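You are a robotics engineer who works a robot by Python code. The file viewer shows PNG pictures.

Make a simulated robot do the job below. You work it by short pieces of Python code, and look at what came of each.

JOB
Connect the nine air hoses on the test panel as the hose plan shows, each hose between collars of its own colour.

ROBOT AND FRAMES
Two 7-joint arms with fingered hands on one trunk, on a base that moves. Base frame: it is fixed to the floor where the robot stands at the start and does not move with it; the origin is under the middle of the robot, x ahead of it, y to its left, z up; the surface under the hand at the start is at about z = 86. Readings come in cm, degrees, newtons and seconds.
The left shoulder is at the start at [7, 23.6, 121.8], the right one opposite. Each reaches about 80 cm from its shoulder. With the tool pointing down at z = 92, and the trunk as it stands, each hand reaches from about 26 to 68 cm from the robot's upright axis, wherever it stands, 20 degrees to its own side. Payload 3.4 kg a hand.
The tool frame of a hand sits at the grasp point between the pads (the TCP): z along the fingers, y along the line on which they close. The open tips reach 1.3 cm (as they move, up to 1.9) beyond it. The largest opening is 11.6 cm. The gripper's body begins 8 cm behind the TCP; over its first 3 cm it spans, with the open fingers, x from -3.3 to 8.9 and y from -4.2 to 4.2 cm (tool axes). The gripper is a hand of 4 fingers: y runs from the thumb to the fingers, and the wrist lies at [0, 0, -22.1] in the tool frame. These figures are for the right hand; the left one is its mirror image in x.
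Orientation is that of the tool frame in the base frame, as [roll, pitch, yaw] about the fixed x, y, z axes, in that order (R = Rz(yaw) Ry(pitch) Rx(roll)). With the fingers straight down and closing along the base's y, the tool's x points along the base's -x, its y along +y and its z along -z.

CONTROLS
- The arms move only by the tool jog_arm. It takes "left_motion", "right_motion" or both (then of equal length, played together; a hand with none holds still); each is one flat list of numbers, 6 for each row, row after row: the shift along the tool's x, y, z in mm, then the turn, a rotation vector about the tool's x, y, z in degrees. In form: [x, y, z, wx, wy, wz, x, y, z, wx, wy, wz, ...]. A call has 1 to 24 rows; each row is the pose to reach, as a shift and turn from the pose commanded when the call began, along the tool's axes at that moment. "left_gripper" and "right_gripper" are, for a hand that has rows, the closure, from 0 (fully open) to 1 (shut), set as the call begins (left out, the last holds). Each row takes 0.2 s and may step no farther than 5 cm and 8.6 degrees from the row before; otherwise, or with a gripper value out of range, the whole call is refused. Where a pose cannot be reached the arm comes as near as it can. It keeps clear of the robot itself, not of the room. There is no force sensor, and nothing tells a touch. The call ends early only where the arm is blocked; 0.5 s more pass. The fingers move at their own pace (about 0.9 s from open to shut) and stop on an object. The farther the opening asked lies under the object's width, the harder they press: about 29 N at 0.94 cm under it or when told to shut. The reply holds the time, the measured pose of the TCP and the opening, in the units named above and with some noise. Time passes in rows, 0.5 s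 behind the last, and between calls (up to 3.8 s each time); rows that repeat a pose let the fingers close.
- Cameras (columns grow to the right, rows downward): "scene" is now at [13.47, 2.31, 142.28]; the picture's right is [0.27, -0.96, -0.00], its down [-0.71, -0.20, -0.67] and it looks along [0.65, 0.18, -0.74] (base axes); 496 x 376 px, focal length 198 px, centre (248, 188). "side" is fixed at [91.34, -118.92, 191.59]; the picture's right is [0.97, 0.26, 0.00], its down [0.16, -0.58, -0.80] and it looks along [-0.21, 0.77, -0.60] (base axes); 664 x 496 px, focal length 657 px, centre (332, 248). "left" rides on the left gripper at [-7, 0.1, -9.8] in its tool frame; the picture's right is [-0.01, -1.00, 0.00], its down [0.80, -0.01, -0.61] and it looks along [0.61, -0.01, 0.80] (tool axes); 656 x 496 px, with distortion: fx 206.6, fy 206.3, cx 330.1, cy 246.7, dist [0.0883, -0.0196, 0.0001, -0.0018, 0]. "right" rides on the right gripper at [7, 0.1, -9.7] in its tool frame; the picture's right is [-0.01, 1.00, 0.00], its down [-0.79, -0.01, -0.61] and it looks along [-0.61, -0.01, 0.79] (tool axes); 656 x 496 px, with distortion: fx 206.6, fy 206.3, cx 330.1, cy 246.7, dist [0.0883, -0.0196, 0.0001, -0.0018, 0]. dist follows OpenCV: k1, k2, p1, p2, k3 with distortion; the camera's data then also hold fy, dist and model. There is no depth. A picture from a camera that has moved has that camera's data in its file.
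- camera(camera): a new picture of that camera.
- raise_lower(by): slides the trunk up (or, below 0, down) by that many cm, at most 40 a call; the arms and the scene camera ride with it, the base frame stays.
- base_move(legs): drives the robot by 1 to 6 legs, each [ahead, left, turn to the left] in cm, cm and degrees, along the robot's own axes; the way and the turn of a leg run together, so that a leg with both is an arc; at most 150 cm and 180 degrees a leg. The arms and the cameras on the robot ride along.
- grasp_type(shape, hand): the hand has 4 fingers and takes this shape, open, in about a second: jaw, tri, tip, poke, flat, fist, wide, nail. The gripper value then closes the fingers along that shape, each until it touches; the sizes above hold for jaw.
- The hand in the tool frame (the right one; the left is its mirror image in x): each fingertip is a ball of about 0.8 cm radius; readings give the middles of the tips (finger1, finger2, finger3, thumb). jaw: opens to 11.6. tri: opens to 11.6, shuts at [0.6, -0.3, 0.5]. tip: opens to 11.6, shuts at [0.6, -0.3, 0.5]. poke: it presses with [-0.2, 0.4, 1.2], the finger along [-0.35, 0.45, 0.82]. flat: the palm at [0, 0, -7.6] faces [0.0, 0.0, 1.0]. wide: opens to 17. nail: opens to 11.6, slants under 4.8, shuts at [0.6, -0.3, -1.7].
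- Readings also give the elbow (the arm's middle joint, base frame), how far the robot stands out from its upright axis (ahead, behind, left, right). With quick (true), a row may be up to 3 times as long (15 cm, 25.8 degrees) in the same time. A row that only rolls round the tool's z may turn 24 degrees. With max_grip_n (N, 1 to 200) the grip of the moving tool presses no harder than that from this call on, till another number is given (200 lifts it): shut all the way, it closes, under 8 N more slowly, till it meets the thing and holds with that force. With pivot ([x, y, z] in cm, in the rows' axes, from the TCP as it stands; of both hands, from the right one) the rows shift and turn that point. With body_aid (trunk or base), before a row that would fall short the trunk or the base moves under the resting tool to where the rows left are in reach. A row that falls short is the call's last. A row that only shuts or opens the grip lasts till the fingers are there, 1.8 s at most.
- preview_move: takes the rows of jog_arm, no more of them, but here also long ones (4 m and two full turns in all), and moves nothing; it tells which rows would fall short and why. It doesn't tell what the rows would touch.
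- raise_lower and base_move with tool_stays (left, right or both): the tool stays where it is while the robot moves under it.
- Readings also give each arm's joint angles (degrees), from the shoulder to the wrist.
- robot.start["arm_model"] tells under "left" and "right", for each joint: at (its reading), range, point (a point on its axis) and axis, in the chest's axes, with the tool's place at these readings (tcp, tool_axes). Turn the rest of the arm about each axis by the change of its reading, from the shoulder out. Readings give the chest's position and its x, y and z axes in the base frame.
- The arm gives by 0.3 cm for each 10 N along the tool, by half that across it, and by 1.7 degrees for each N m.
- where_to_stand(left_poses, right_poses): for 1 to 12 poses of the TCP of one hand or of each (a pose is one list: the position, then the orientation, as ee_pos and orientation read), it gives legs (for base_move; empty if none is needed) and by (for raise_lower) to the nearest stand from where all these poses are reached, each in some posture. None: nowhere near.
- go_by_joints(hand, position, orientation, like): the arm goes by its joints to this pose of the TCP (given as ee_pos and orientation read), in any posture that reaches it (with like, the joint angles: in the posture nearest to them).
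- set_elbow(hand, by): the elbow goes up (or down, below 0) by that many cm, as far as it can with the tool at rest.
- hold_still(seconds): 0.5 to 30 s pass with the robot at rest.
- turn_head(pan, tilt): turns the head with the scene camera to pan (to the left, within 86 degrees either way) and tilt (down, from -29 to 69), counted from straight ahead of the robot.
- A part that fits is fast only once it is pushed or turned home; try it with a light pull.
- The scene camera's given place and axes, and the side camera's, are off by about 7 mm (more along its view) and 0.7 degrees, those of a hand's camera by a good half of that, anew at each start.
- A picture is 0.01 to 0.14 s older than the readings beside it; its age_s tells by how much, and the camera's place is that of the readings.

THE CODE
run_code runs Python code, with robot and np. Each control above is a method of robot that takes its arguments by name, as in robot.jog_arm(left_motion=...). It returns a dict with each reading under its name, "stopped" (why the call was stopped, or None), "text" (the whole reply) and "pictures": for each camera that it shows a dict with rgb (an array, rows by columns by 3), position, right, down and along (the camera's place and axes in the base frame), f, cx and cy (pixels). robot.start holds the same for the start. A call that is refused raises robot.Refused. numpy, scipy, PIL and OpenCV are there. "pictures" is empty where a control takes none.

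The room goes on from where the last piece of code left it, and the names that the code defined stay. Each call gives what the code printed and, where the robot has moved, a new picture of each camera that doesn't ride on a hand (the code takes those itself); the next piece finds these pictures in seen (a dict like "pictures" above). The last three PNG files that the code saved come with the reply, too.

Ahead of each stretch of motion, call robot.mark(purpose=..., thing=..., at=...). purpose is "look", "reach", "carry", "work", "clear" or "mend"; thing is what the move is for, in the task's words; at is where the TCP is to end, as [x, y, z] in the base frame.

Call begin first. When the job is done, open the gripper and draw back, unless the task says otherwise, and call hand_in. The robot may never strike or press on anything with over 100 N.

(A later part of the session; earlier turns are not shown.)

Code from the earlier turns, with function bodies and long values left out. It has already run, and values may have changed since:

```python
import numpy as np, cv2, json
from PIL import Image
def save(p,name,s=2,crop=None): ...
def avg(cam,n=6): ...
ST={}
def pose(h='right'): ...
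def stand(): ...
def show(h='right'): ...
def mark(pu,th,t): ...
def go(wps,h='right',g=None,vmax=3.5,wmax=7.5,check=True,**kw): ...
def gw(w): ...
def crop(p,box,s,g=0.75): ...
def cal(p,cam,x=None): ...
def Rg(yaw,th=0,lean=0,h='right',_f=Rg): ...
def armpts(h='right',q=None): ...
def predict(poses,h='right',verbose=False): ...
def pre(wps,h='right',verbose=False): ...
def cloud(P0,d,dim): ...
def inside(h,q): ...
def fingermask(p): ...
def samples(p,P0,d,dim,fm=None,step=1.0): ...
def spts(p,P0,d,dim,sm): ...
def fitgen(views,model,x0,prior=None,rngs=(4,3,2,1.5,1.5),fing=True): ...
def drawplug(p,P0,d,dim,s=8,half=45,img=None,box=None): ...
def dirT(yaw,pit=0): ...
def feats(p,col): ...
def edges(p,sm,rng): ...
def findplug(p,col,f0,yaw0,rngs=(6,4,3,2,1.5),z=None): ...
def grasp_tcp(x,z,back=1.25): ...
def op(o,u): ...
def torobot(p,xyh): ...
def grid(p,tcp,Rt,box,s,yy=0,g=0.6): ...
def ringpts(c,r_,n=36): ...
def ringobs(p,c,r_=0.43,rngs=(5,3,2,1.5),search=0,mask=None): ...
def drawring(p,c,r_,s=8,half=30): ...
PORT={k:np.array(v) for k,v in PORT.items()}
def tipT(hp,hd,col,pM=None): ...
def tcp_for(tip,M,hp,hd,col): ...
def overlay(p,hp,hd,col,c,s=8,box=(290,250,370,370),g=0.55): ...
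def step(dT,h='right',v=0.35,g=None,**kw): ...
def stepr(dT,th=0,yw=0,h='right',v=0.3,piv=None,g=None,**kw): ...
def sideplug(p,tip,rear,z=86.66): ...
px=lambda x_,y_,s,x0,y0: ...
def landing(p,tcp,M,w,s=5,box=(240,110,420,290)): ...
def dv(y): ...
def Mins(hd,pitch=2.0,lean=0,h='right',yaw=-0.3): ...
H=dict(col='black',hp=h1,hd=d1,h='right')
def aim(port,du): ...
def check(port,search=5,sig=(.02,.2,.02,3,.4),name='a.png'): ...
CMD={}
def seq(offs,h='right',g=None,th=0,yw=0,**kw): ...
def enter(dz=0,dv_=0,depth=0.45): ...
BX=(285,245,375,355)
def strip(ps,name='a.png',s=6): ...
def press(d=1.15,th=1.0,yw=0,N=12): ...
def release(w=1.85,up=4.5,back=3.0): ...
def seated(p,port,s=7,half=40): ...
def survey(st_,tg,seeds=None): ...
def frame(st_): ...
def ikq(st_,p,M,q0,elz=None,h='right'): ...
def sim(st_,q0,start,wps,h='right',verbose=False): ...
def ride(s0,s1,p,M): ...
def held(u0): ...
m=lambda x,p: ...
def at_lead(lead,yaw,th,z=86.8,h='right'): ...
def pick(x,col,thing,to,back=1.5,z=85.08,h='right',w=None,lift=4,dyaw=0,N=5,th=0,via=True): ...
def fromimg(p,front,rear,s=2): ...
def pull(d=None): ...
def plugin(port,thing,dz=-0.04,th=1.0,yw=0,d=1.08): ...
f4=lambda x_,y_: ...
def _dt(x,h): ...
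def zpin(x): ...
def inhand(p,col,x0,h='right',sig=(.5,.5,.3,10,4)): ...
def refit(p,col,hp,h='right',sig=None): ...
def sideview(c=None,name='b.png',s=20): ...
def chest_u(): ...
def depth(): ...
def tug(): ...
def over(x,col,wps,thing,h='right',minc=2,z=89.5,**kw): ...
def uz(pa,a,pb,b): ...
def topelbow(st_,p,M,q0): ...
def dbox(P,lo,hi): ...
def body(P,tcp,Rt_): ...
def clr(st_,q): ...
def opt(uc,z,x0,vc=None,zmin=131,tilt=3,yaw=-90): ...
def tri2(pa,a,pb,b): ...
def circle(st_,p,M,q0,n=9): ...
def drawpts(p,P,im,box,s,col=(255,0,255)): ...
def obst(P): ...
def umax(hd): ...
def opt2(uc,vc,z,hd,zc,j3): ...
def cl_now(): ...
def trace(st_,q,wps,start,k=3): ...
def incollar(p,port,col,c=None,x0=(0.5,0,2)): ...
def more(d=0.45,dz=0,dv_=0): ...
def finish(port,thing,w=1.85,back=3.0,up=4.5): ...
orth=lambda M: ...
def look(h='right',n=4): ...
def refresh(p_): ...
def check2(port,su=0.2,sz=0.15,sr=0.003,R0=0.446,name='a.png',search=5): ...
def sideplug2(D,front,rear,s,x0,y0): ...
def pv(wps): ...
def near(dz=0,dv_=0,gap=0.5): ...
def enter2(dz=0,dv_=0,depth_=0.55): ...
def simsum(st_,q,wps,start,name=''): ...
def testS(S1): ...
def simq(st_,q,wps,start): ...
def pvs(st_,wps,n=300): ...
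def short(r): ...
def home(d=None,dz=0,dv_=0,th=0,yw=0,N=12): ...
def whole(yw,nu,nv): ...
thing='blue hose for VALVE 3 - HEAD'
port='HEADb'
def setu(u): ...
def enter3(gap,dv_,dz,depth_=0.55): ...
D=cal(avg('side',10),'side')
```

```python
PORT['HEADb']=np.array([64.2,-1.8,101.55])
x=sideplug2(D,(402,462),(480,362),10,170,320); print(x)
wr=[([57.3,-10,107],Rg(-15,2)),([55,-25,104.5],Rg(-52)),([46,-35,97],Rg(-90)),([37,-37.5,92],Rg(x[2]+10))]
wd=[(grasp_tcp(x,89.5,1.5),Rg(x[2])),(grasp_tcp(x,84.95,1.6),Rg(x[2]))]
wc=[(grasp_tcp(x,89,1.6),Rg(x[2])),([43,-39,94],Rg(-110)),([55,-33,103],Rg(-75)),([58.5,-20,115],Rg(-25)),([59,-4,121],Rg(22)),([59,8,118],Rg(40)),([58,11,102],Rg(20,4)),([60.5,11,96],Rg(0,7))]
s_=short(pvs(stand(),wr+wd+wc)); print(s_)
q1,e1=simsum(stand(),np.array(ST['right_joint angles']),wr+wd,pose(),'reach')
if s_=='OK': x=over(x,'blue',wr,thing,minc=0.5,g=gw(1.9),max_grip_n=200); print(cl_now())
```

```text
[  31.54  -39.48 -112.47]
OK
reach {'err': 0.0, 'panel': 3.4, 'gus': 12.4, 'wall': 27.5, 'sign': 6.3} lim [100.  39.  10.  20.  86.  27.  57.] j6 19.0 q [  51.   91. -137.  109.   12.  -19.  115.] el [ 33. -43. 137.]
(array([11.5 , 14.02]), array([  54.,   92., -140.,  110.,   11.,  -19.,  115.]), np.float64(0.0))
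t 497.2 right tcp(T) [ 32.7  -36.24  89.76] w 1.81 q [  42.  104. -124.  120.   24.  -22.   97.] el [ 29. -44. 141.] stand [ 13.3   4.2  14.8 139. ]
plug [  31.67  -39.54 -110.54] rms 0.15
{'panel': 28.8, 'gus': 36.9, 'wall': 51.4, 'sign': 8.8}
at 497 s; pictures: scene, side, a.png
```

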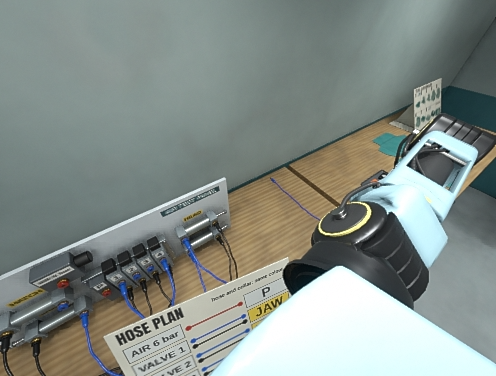

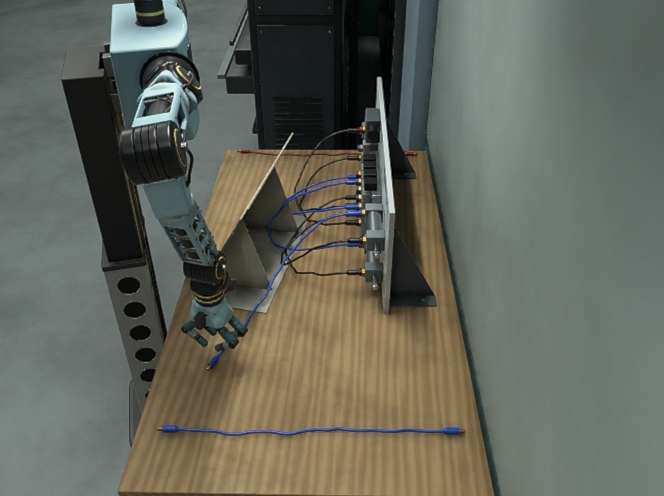

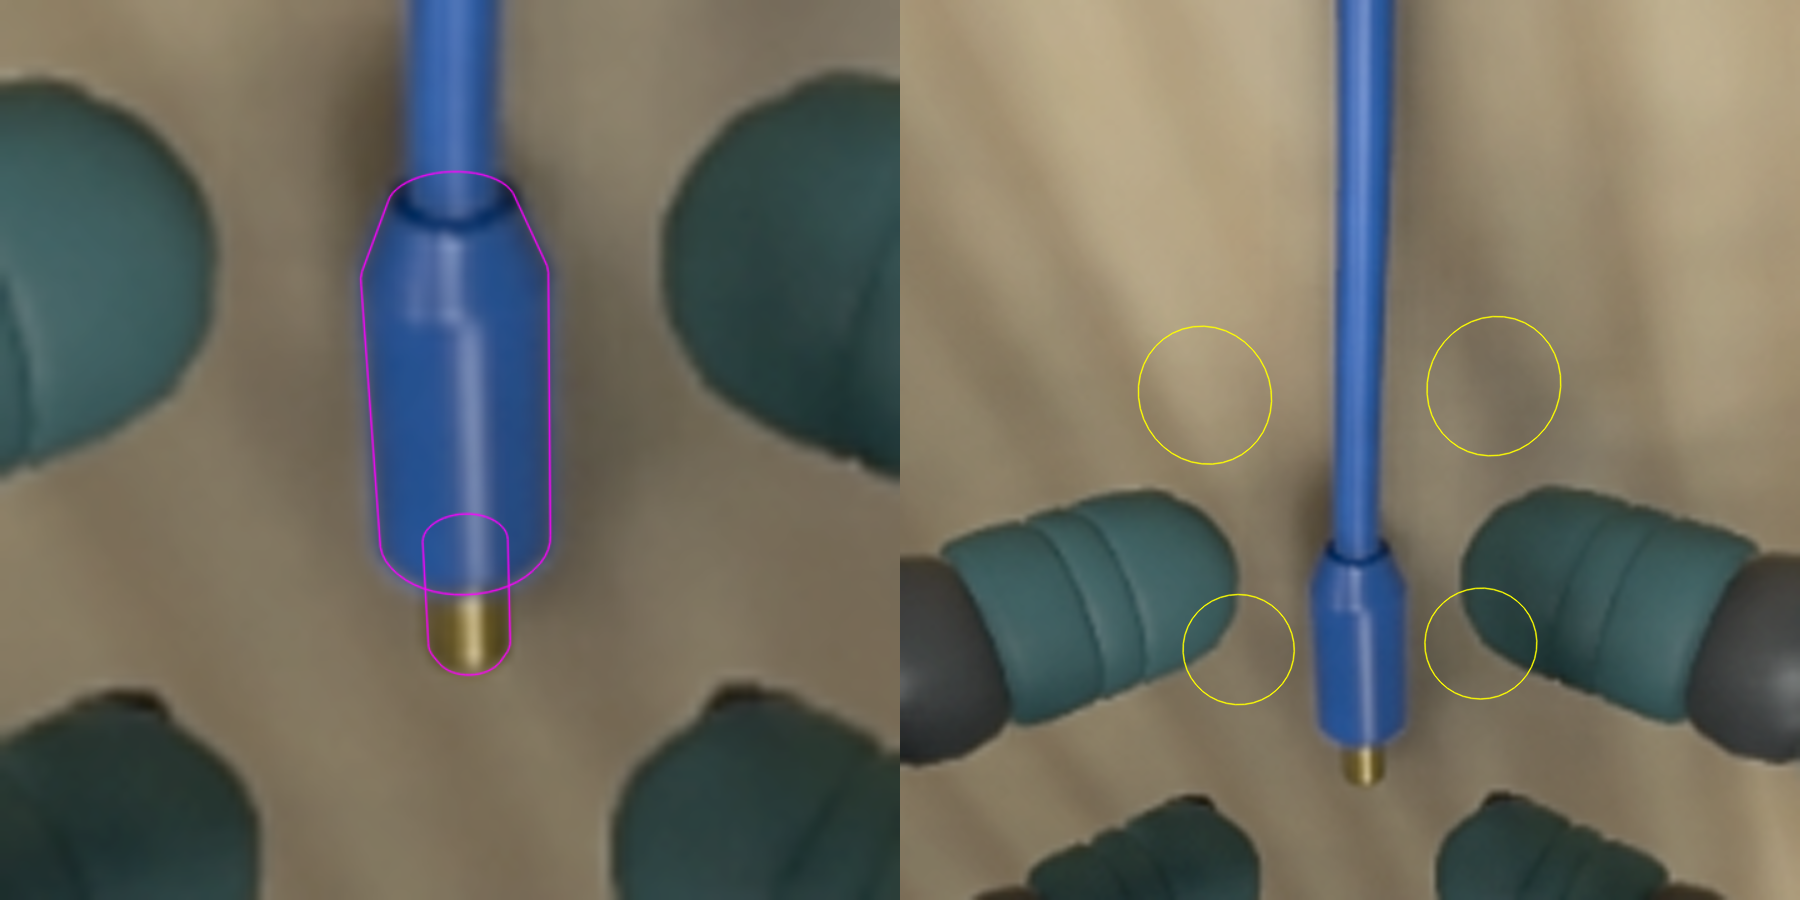

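```python
pick(x,'blue',thing,PORT['V3b']+[-4.5,0,-1.6],back=1.62,z=84.95); show()
```

```text
down err [-0.34 -0.42  0.1 ]
[[1.92, 1.0, -1.82], [-1.86, 1.44, -1.78], [-1.89, -1.38, -1.77], [1.95, -0.82, -1.72]]
[[1.93, 0.87, -1.82], [-1.87, 1.31, -1.77], [-1.95, -1.34, -1.83], [1.95, -0.82, -1.72]]
inhand [-3.33  0.11 -1.47  0.28 -2.49] rms 0.32
t 503.7 right tcp(T) [ 32.71 -36.36  88.87] w 0.37 q [  36.  101. -120.  118.   20.  -20.  101.] el [ 31. -44. 141.] stand [ 13.3   4.2  14.8 139. ]
at 504 s; pictures: scene, side, a.png
```

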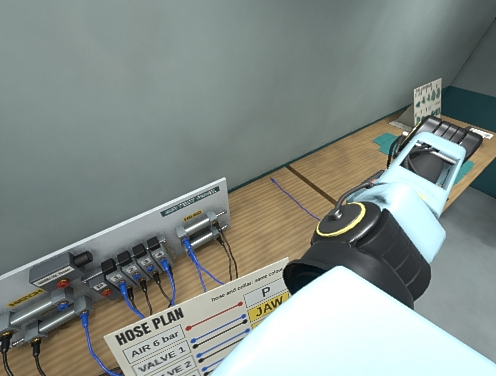

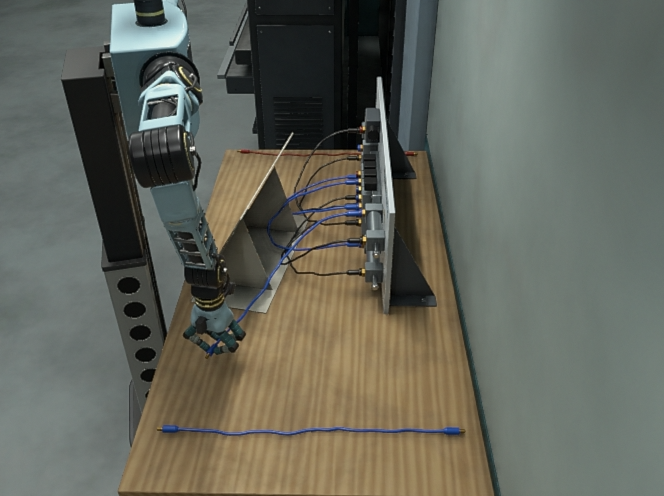

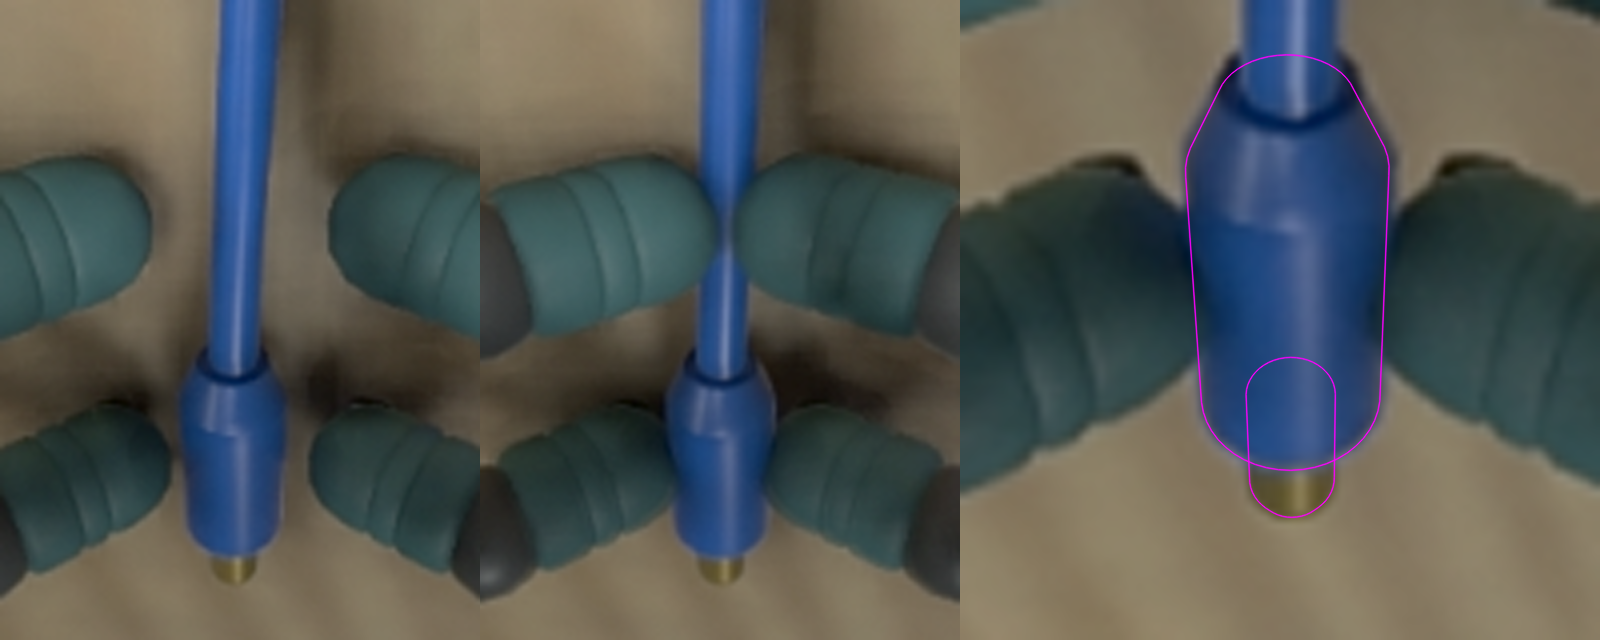

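```python
H['hp0']=H['hp'].copy()
wc=[([43,-39,94],Rg(-105)),([55,-33,102],Rg(-75)),([58.3,-19,110],Rg(-30)),([58.3,-4,112],Rg(12)),([58.3,7,109],Rg(28,2))]
q2,e2=simsum(stand(),np.array(ST['right_joint angles']),wc,pose(),'carry')
r=go(wc,vmax=3.2); show()
D=cal(avg('side',8),'side'); Image.fromarray(crop(D,(170,90,420,340),4,0.8)).save('a.png')
p=look(); hp,hd,i1=inhand(p,'blue',H['hp']); save(p,'b.png')
```

```text
carry {'err': 0.0, 'panel': 4.2, 'gus': 13.2, 'wall': 25.7, 'sign': 8.4} lim [93. 40. 35. 22. 80. 16. 83.] j6 20.0 q [ 62.  32. -72. 104.  66. -96. -37.] el [ 51. -23. 128.]
t 510.3 right tcp(T) [ 58.5    6.82 109.09] w 0.35 q [  56.   31.  -65.  105.   62. -101.  -38.] el [ 50. -23. 126.] stand [ 13.3   4.2  14.8 139.2]
inhand [-3.06  0.13 -1.37  0.06 -7.4 ] rms 0.46
at 510 s; pictures: scene, side, a.png, b.png
```

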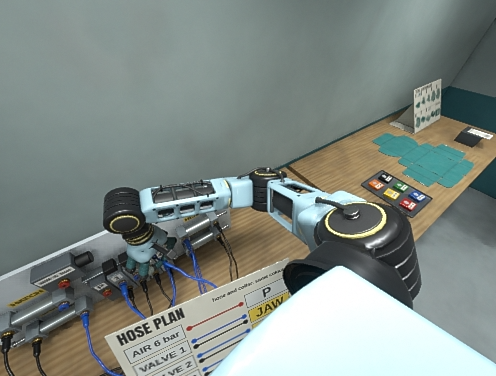

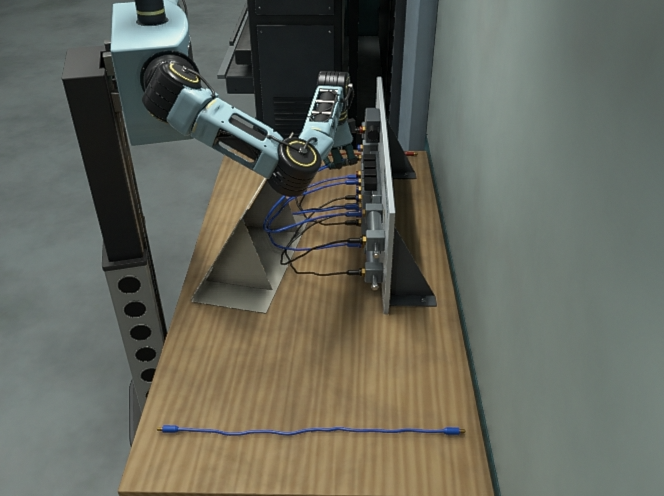

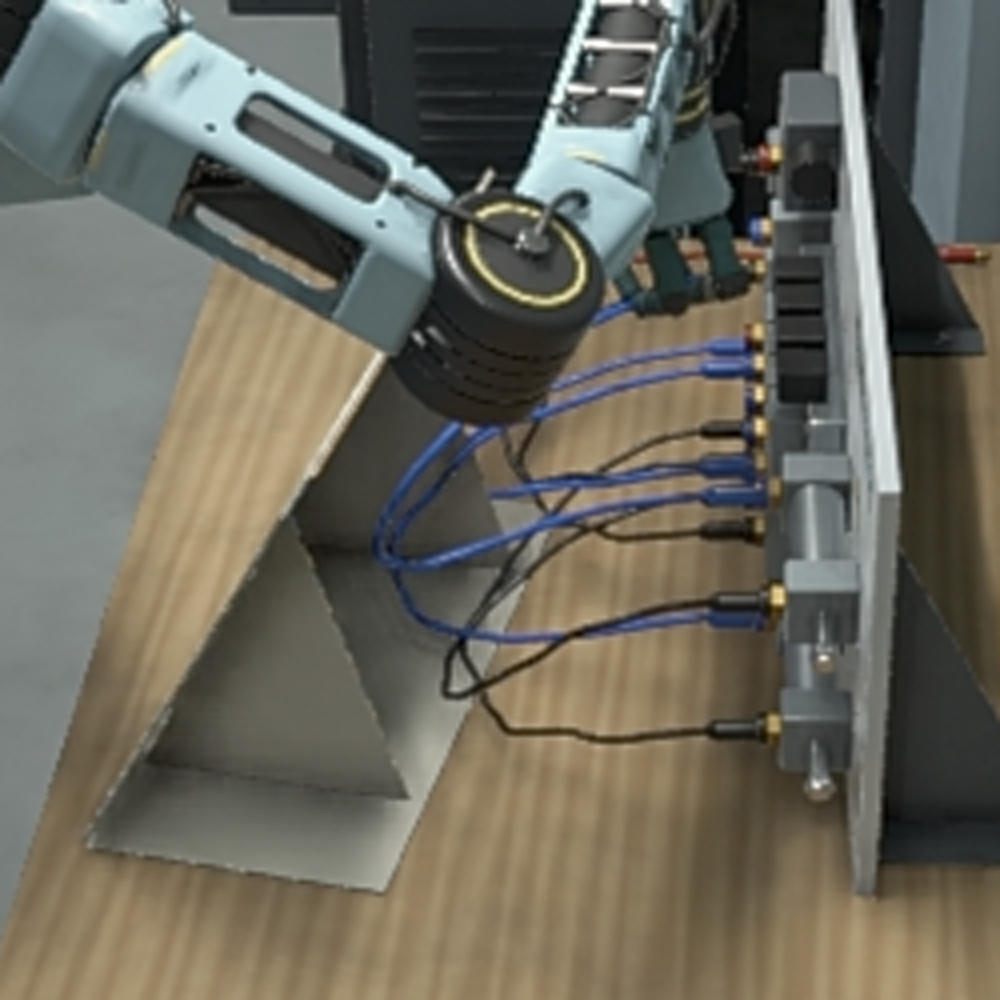

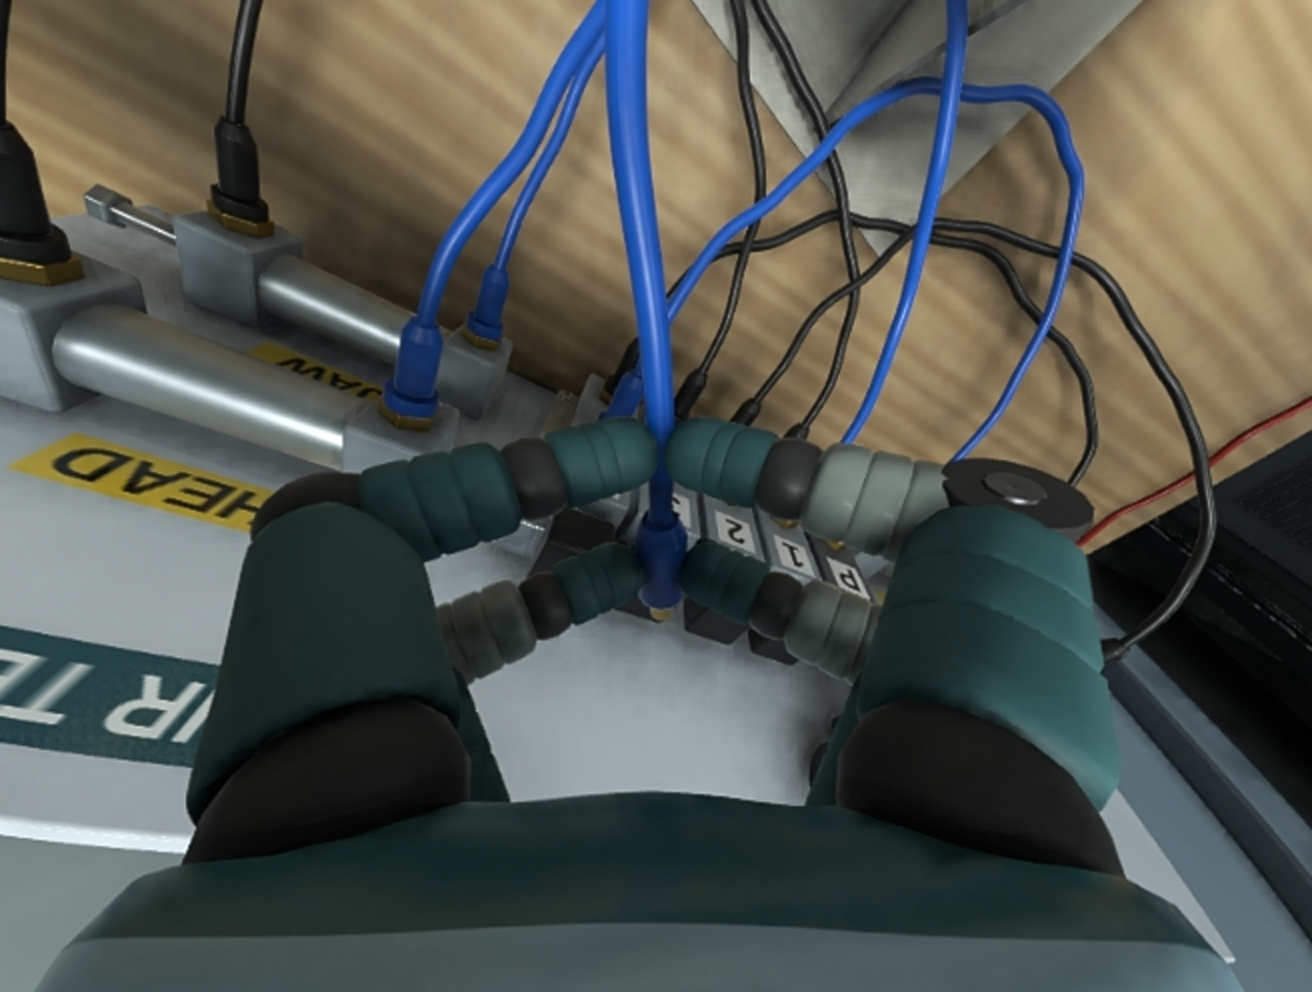

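```python
Image.fromarray(np.hstack([crop(H['ref'],BX,6,0.55),crop(p,BX,6,0.55),cv2.resize(i1,(660,660))])).save('a.png'); print(ST['right_fingertips'])
```

```text
[[1.93, 0.87, -1.82], [-1.87, 1.31, -1.77], [-1.92, -1.2, -1.72], [1.95, -0.82, -1.72]]
at 510 s; pictures: a.png
```

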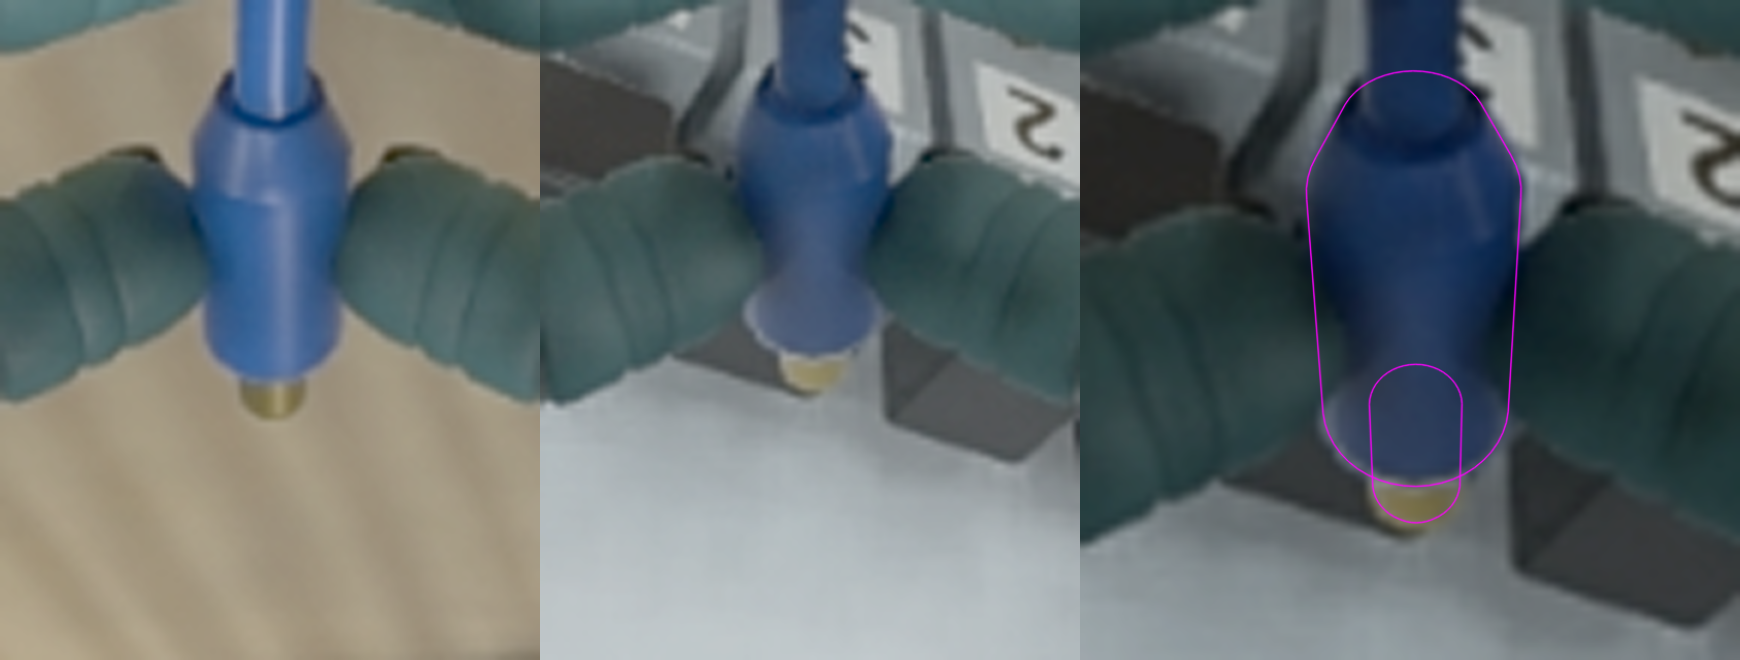

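```python
port='V3b'; H['hp'],H['hd']=hp,hd; H['M']=Mins(H['hd'],1.0)
mark('carry',thing,aim(port,-1.5))
w3=[([58.3,10.3,102.5],Rg(20,4)),(aim(port,-1.9)+[0,0,1.6],Rg(5,7)),(aim(port,-1.6),H['M'])]
simsum(stand(),np.array(ST['right_joint angles']),w3,pose(),port)
r=go(w3,vmax=2.6,wmax=6); show(); print(cl_now()); check2(port); sideview()
```

```text
hand yaw,tilt [-0.36  8.4 ]
V3b {'err': 0.0, 'panel': 2.1, 'gus': 21.0, 'wall': 26.2, 'sign': 3.4} lim [111.  42.  74.  43. 105.  17. 135.] j6 86.0 q [ 45.  19. -73.  88.  40. -86. -12.] el [ 46. -18. 121.]
t 512.4 right tcp(T) [57.97 11.16 95.93] w 0.35 q [ 46.  20. -74.  90.  40. -86. -10.] el [ 47. -18. 121.] stand [ 13.3   4.2  14.8 139. ]
{'panel': 4.2, 'gus': 21.1, 'wall': 28.7, 'sign': 2.9}
inhand [-3.06  0.13 -1.38 -0.15 -7.24] rms 0.38
ring at fixed u [63.9 10.9 97.8] r 0.455 w 0.99 -> ring [63.69 10.9  97.9 ] tip-ring [-1.51  0.18 -0.12] dir [ 1.   -0.01  0.03]
at 513 s; pictures: scene, side, a.png, b.png
```

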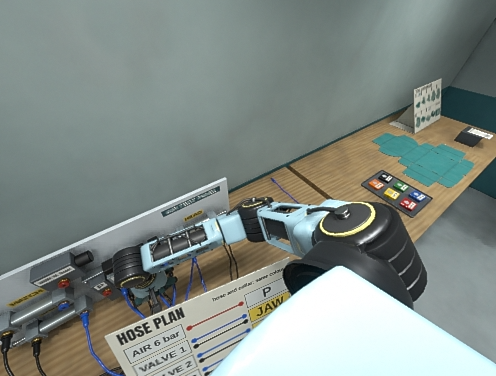

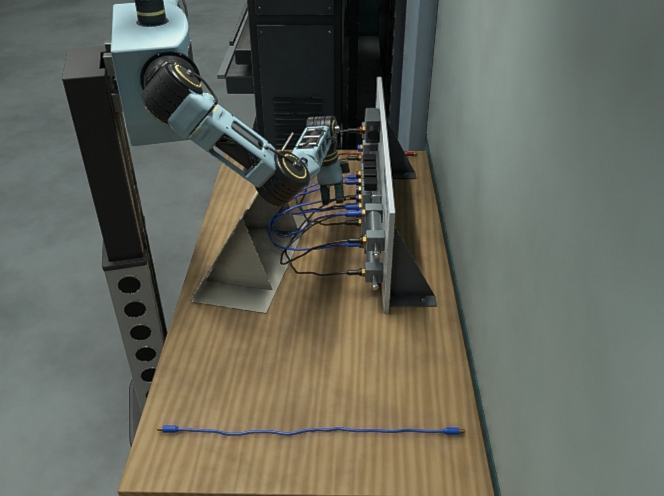

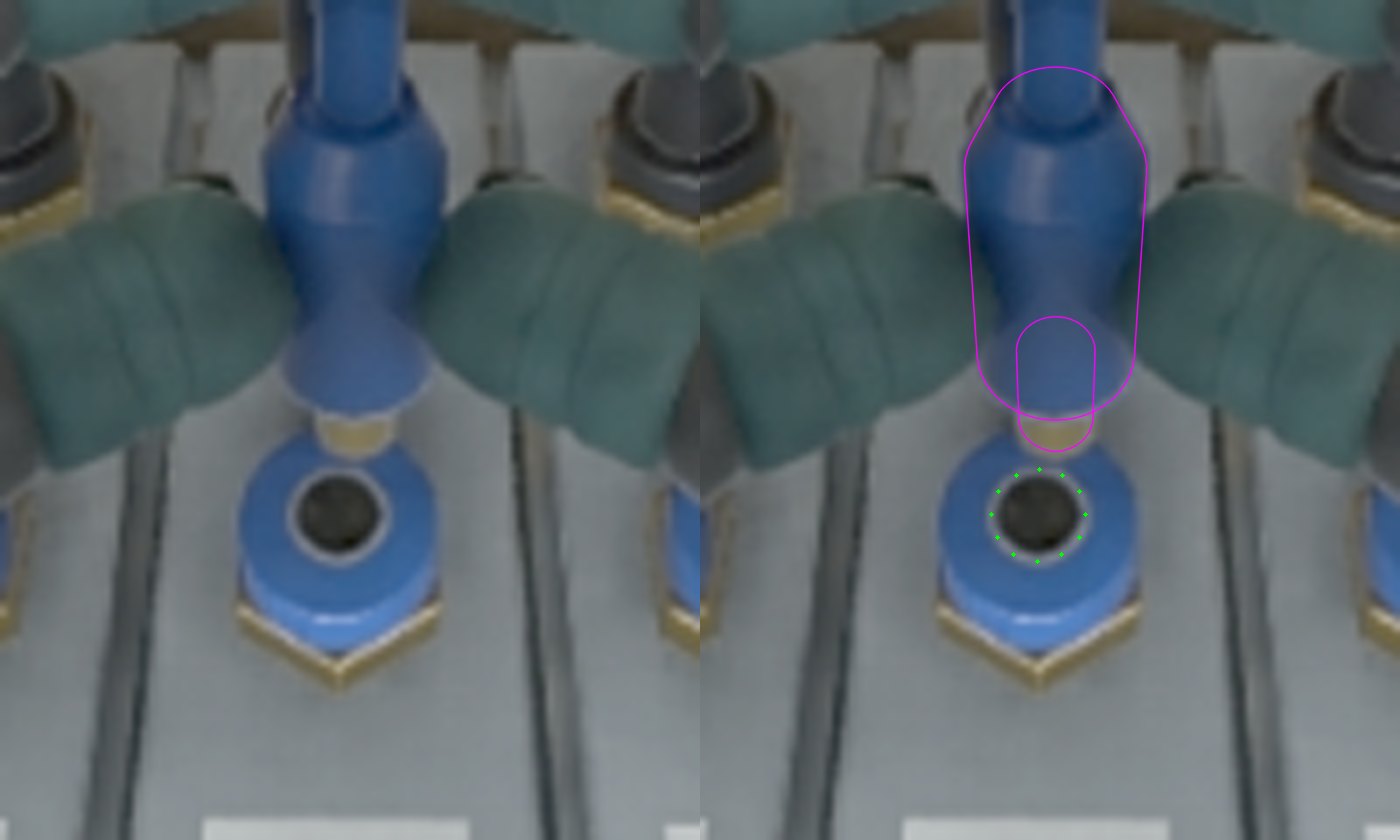

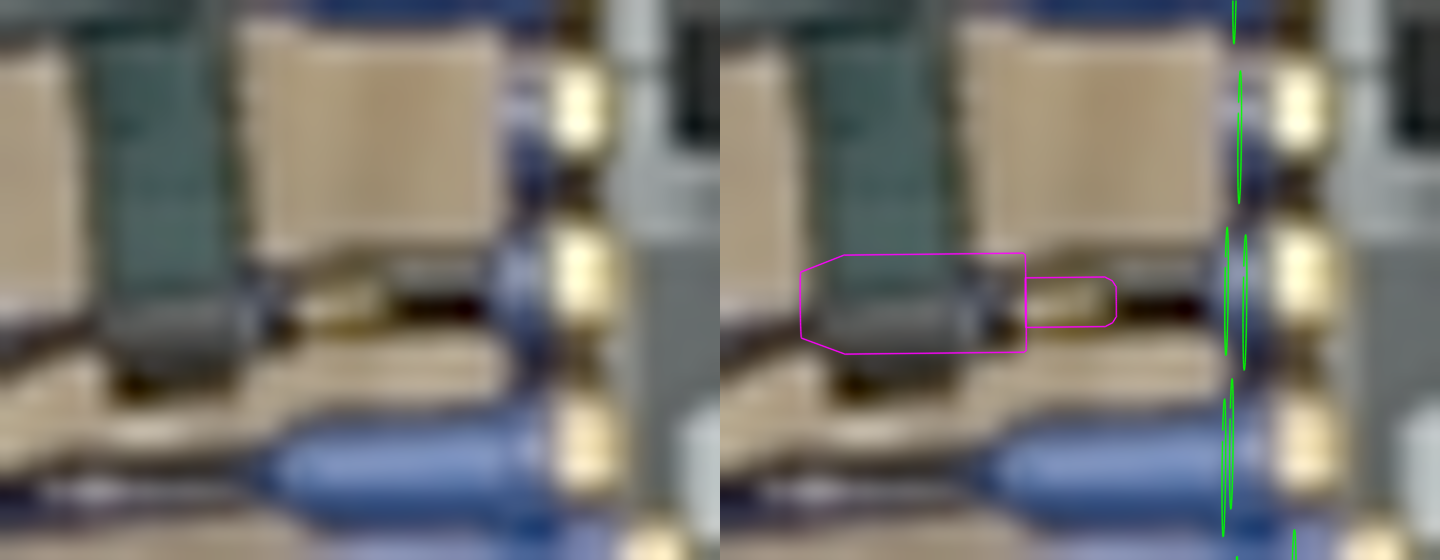

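```python
setu(63.78); mark('work',thing,aim(port,1.2)); near(dz=-0.03,gap=0.42); sideview()
```

```text
ring [63.78 10.9  97.86]
lag [ 0.08 -0.08  0.02] sum [-0.24  0.08  0.03] rot [ 0.05  0.14 -0.07] tcp [59.26 10.86 95.95]
ring [63.78 10.94 97.77] r 0.456 w 0.56 tip-ring [-0.41 -0.06  0.  ]
at 514 s; pictures: scene, side, a.png, b.png
```

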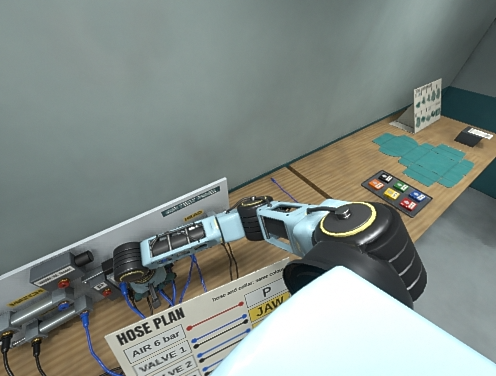

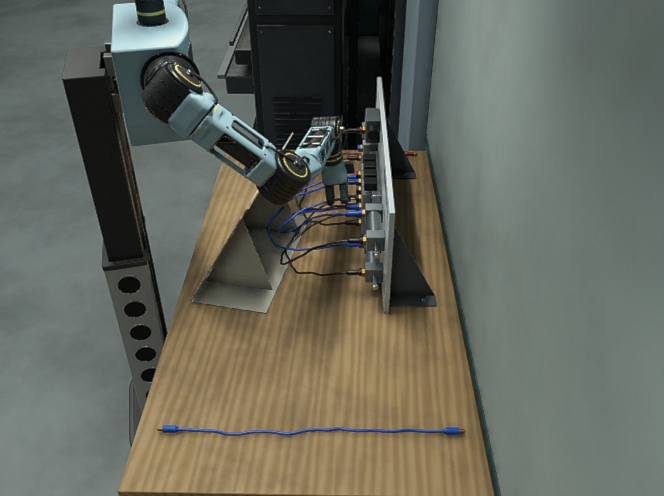

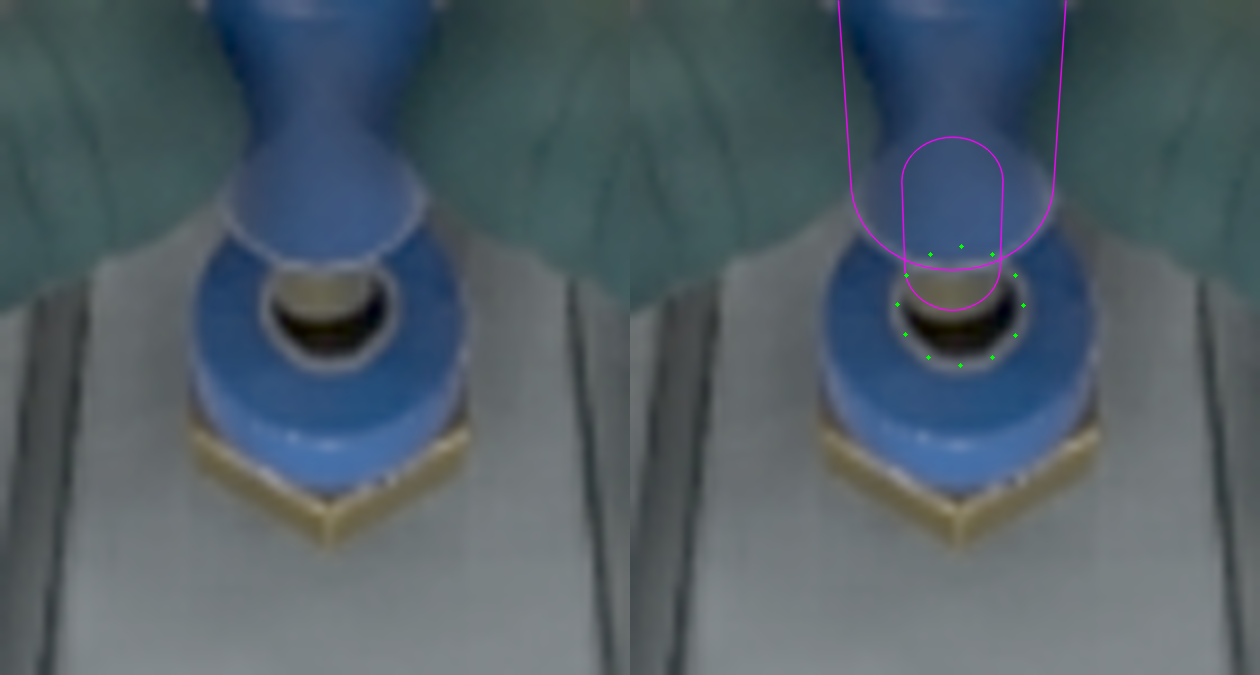

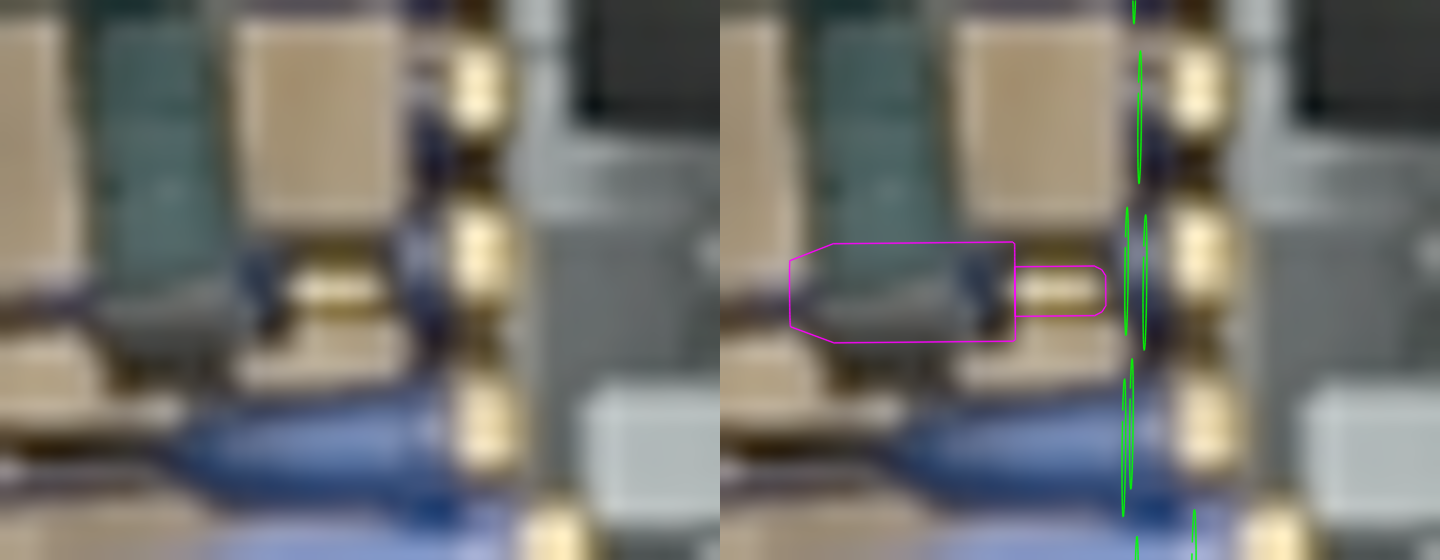

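```python
enter3(0.43,0.04,-0.04,0.5)
```

```text
lag [ 0.12 -0.07 -0.07] sum [ 0.12 -0.07 -0.07] rot [-0.05  0.05 -0.06] tcp [60.15 10.87 95.93]
depth 0.3644434273769406 trunk 0.16279436615124965
at 516 s; pictures: scene, side, a.png
```

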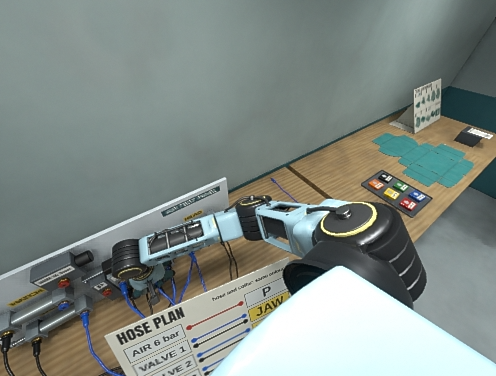

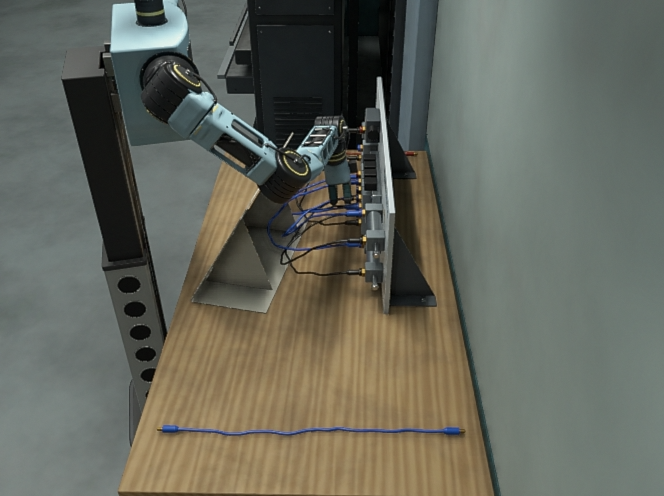

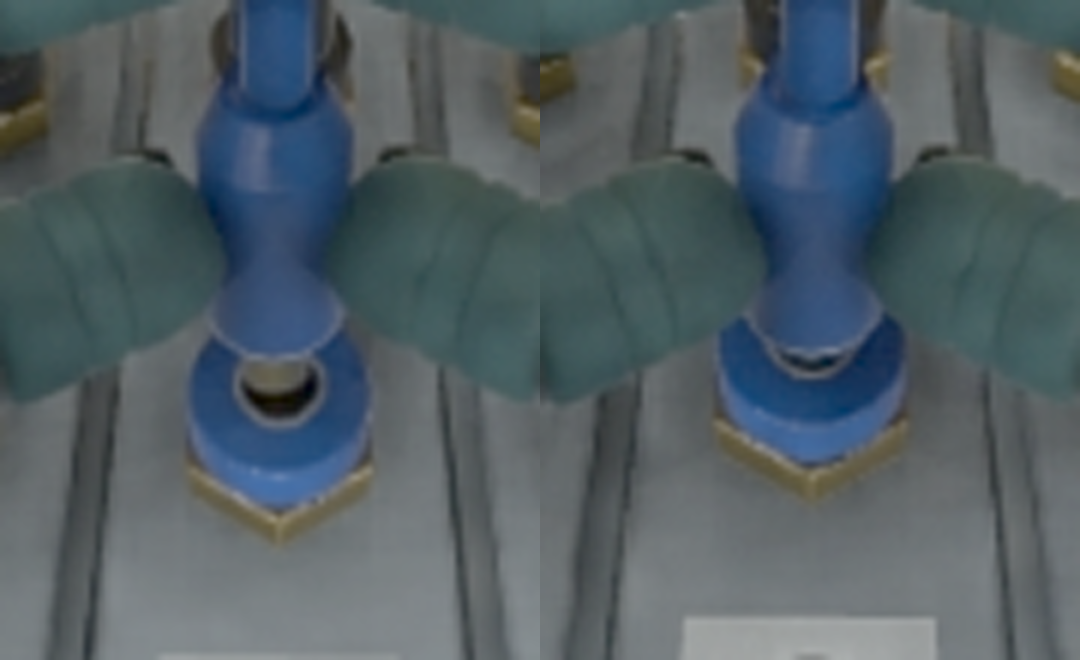

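```python
H['cu']=chest_u(); home(d=1.42)
```

```text
lag [ 0.56  0.07 -0.11] sum [ 0.68  0.01 -0.18] rot [-0.02 -0.38 -0.13] tcp [61.01 10.93 96.12]
depth 1.21 trunk -0.5
at 517 s; pictures: scene, side, a.png
```

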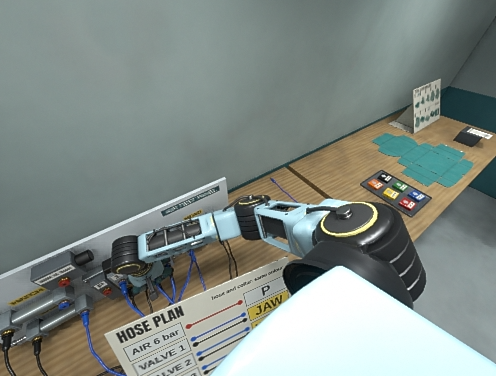

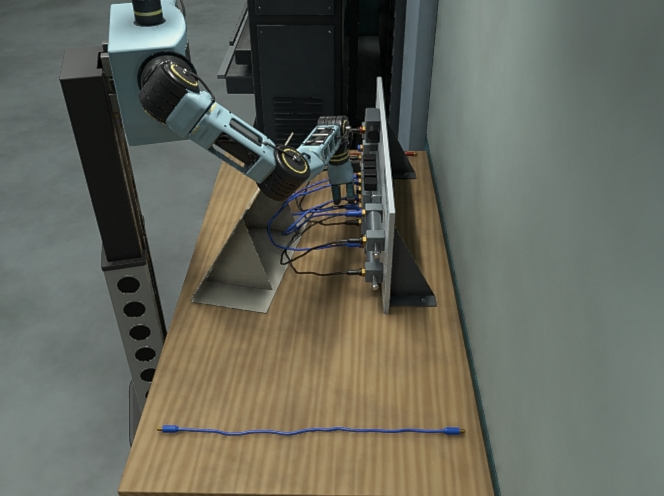

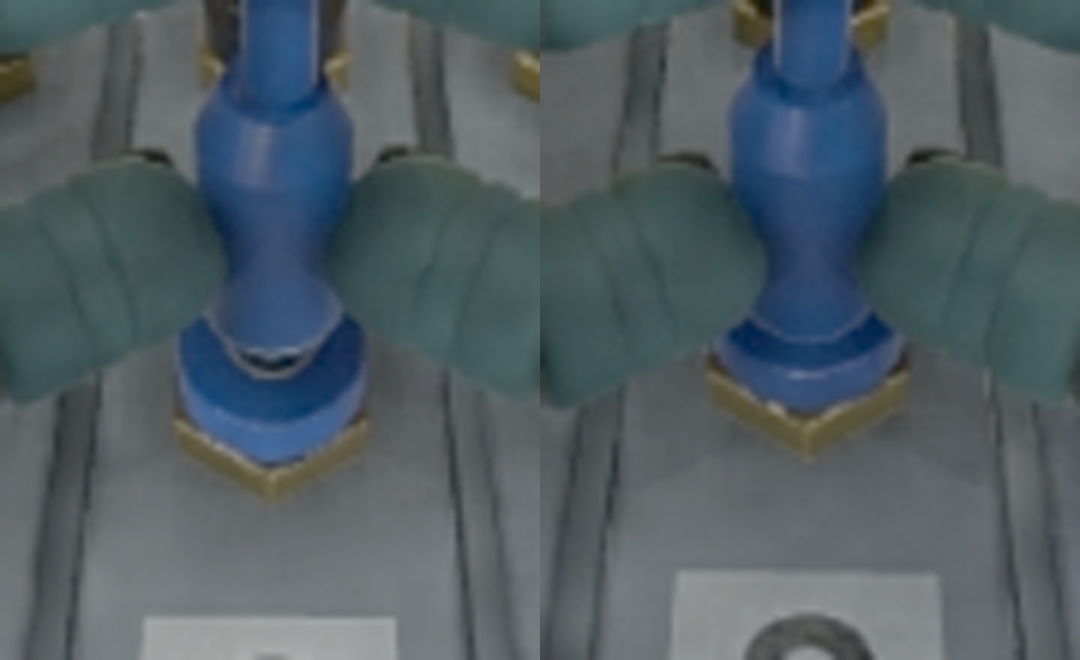

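```python
ok=finish(port,thing,w=1.8,back=1.2,up=4.0); print(cl_now())
```

```text
lag [-0.97  0.02 -0.13] sum [-0.29  0.02 -0.31] rot [-0.08  0.27  0.01] tcp [60.68 10.86 96.22]
gave 0.37 trunk 0.22
True
t 520.5 right tcp(T) [ 59.31  10.99 100.08] w 1.84 q [ 48.  21. -71.  93.  43. -92. -10.] el [ 48. -18. 122.] stand [ 13.3   4.2  14.8 139.1]
{'panel': 3.2, 'gus': 21.0, 'wall': 27.7, 'sign': 4.3}
at 521 s; pictures: scene, side, a.png, b.png
```

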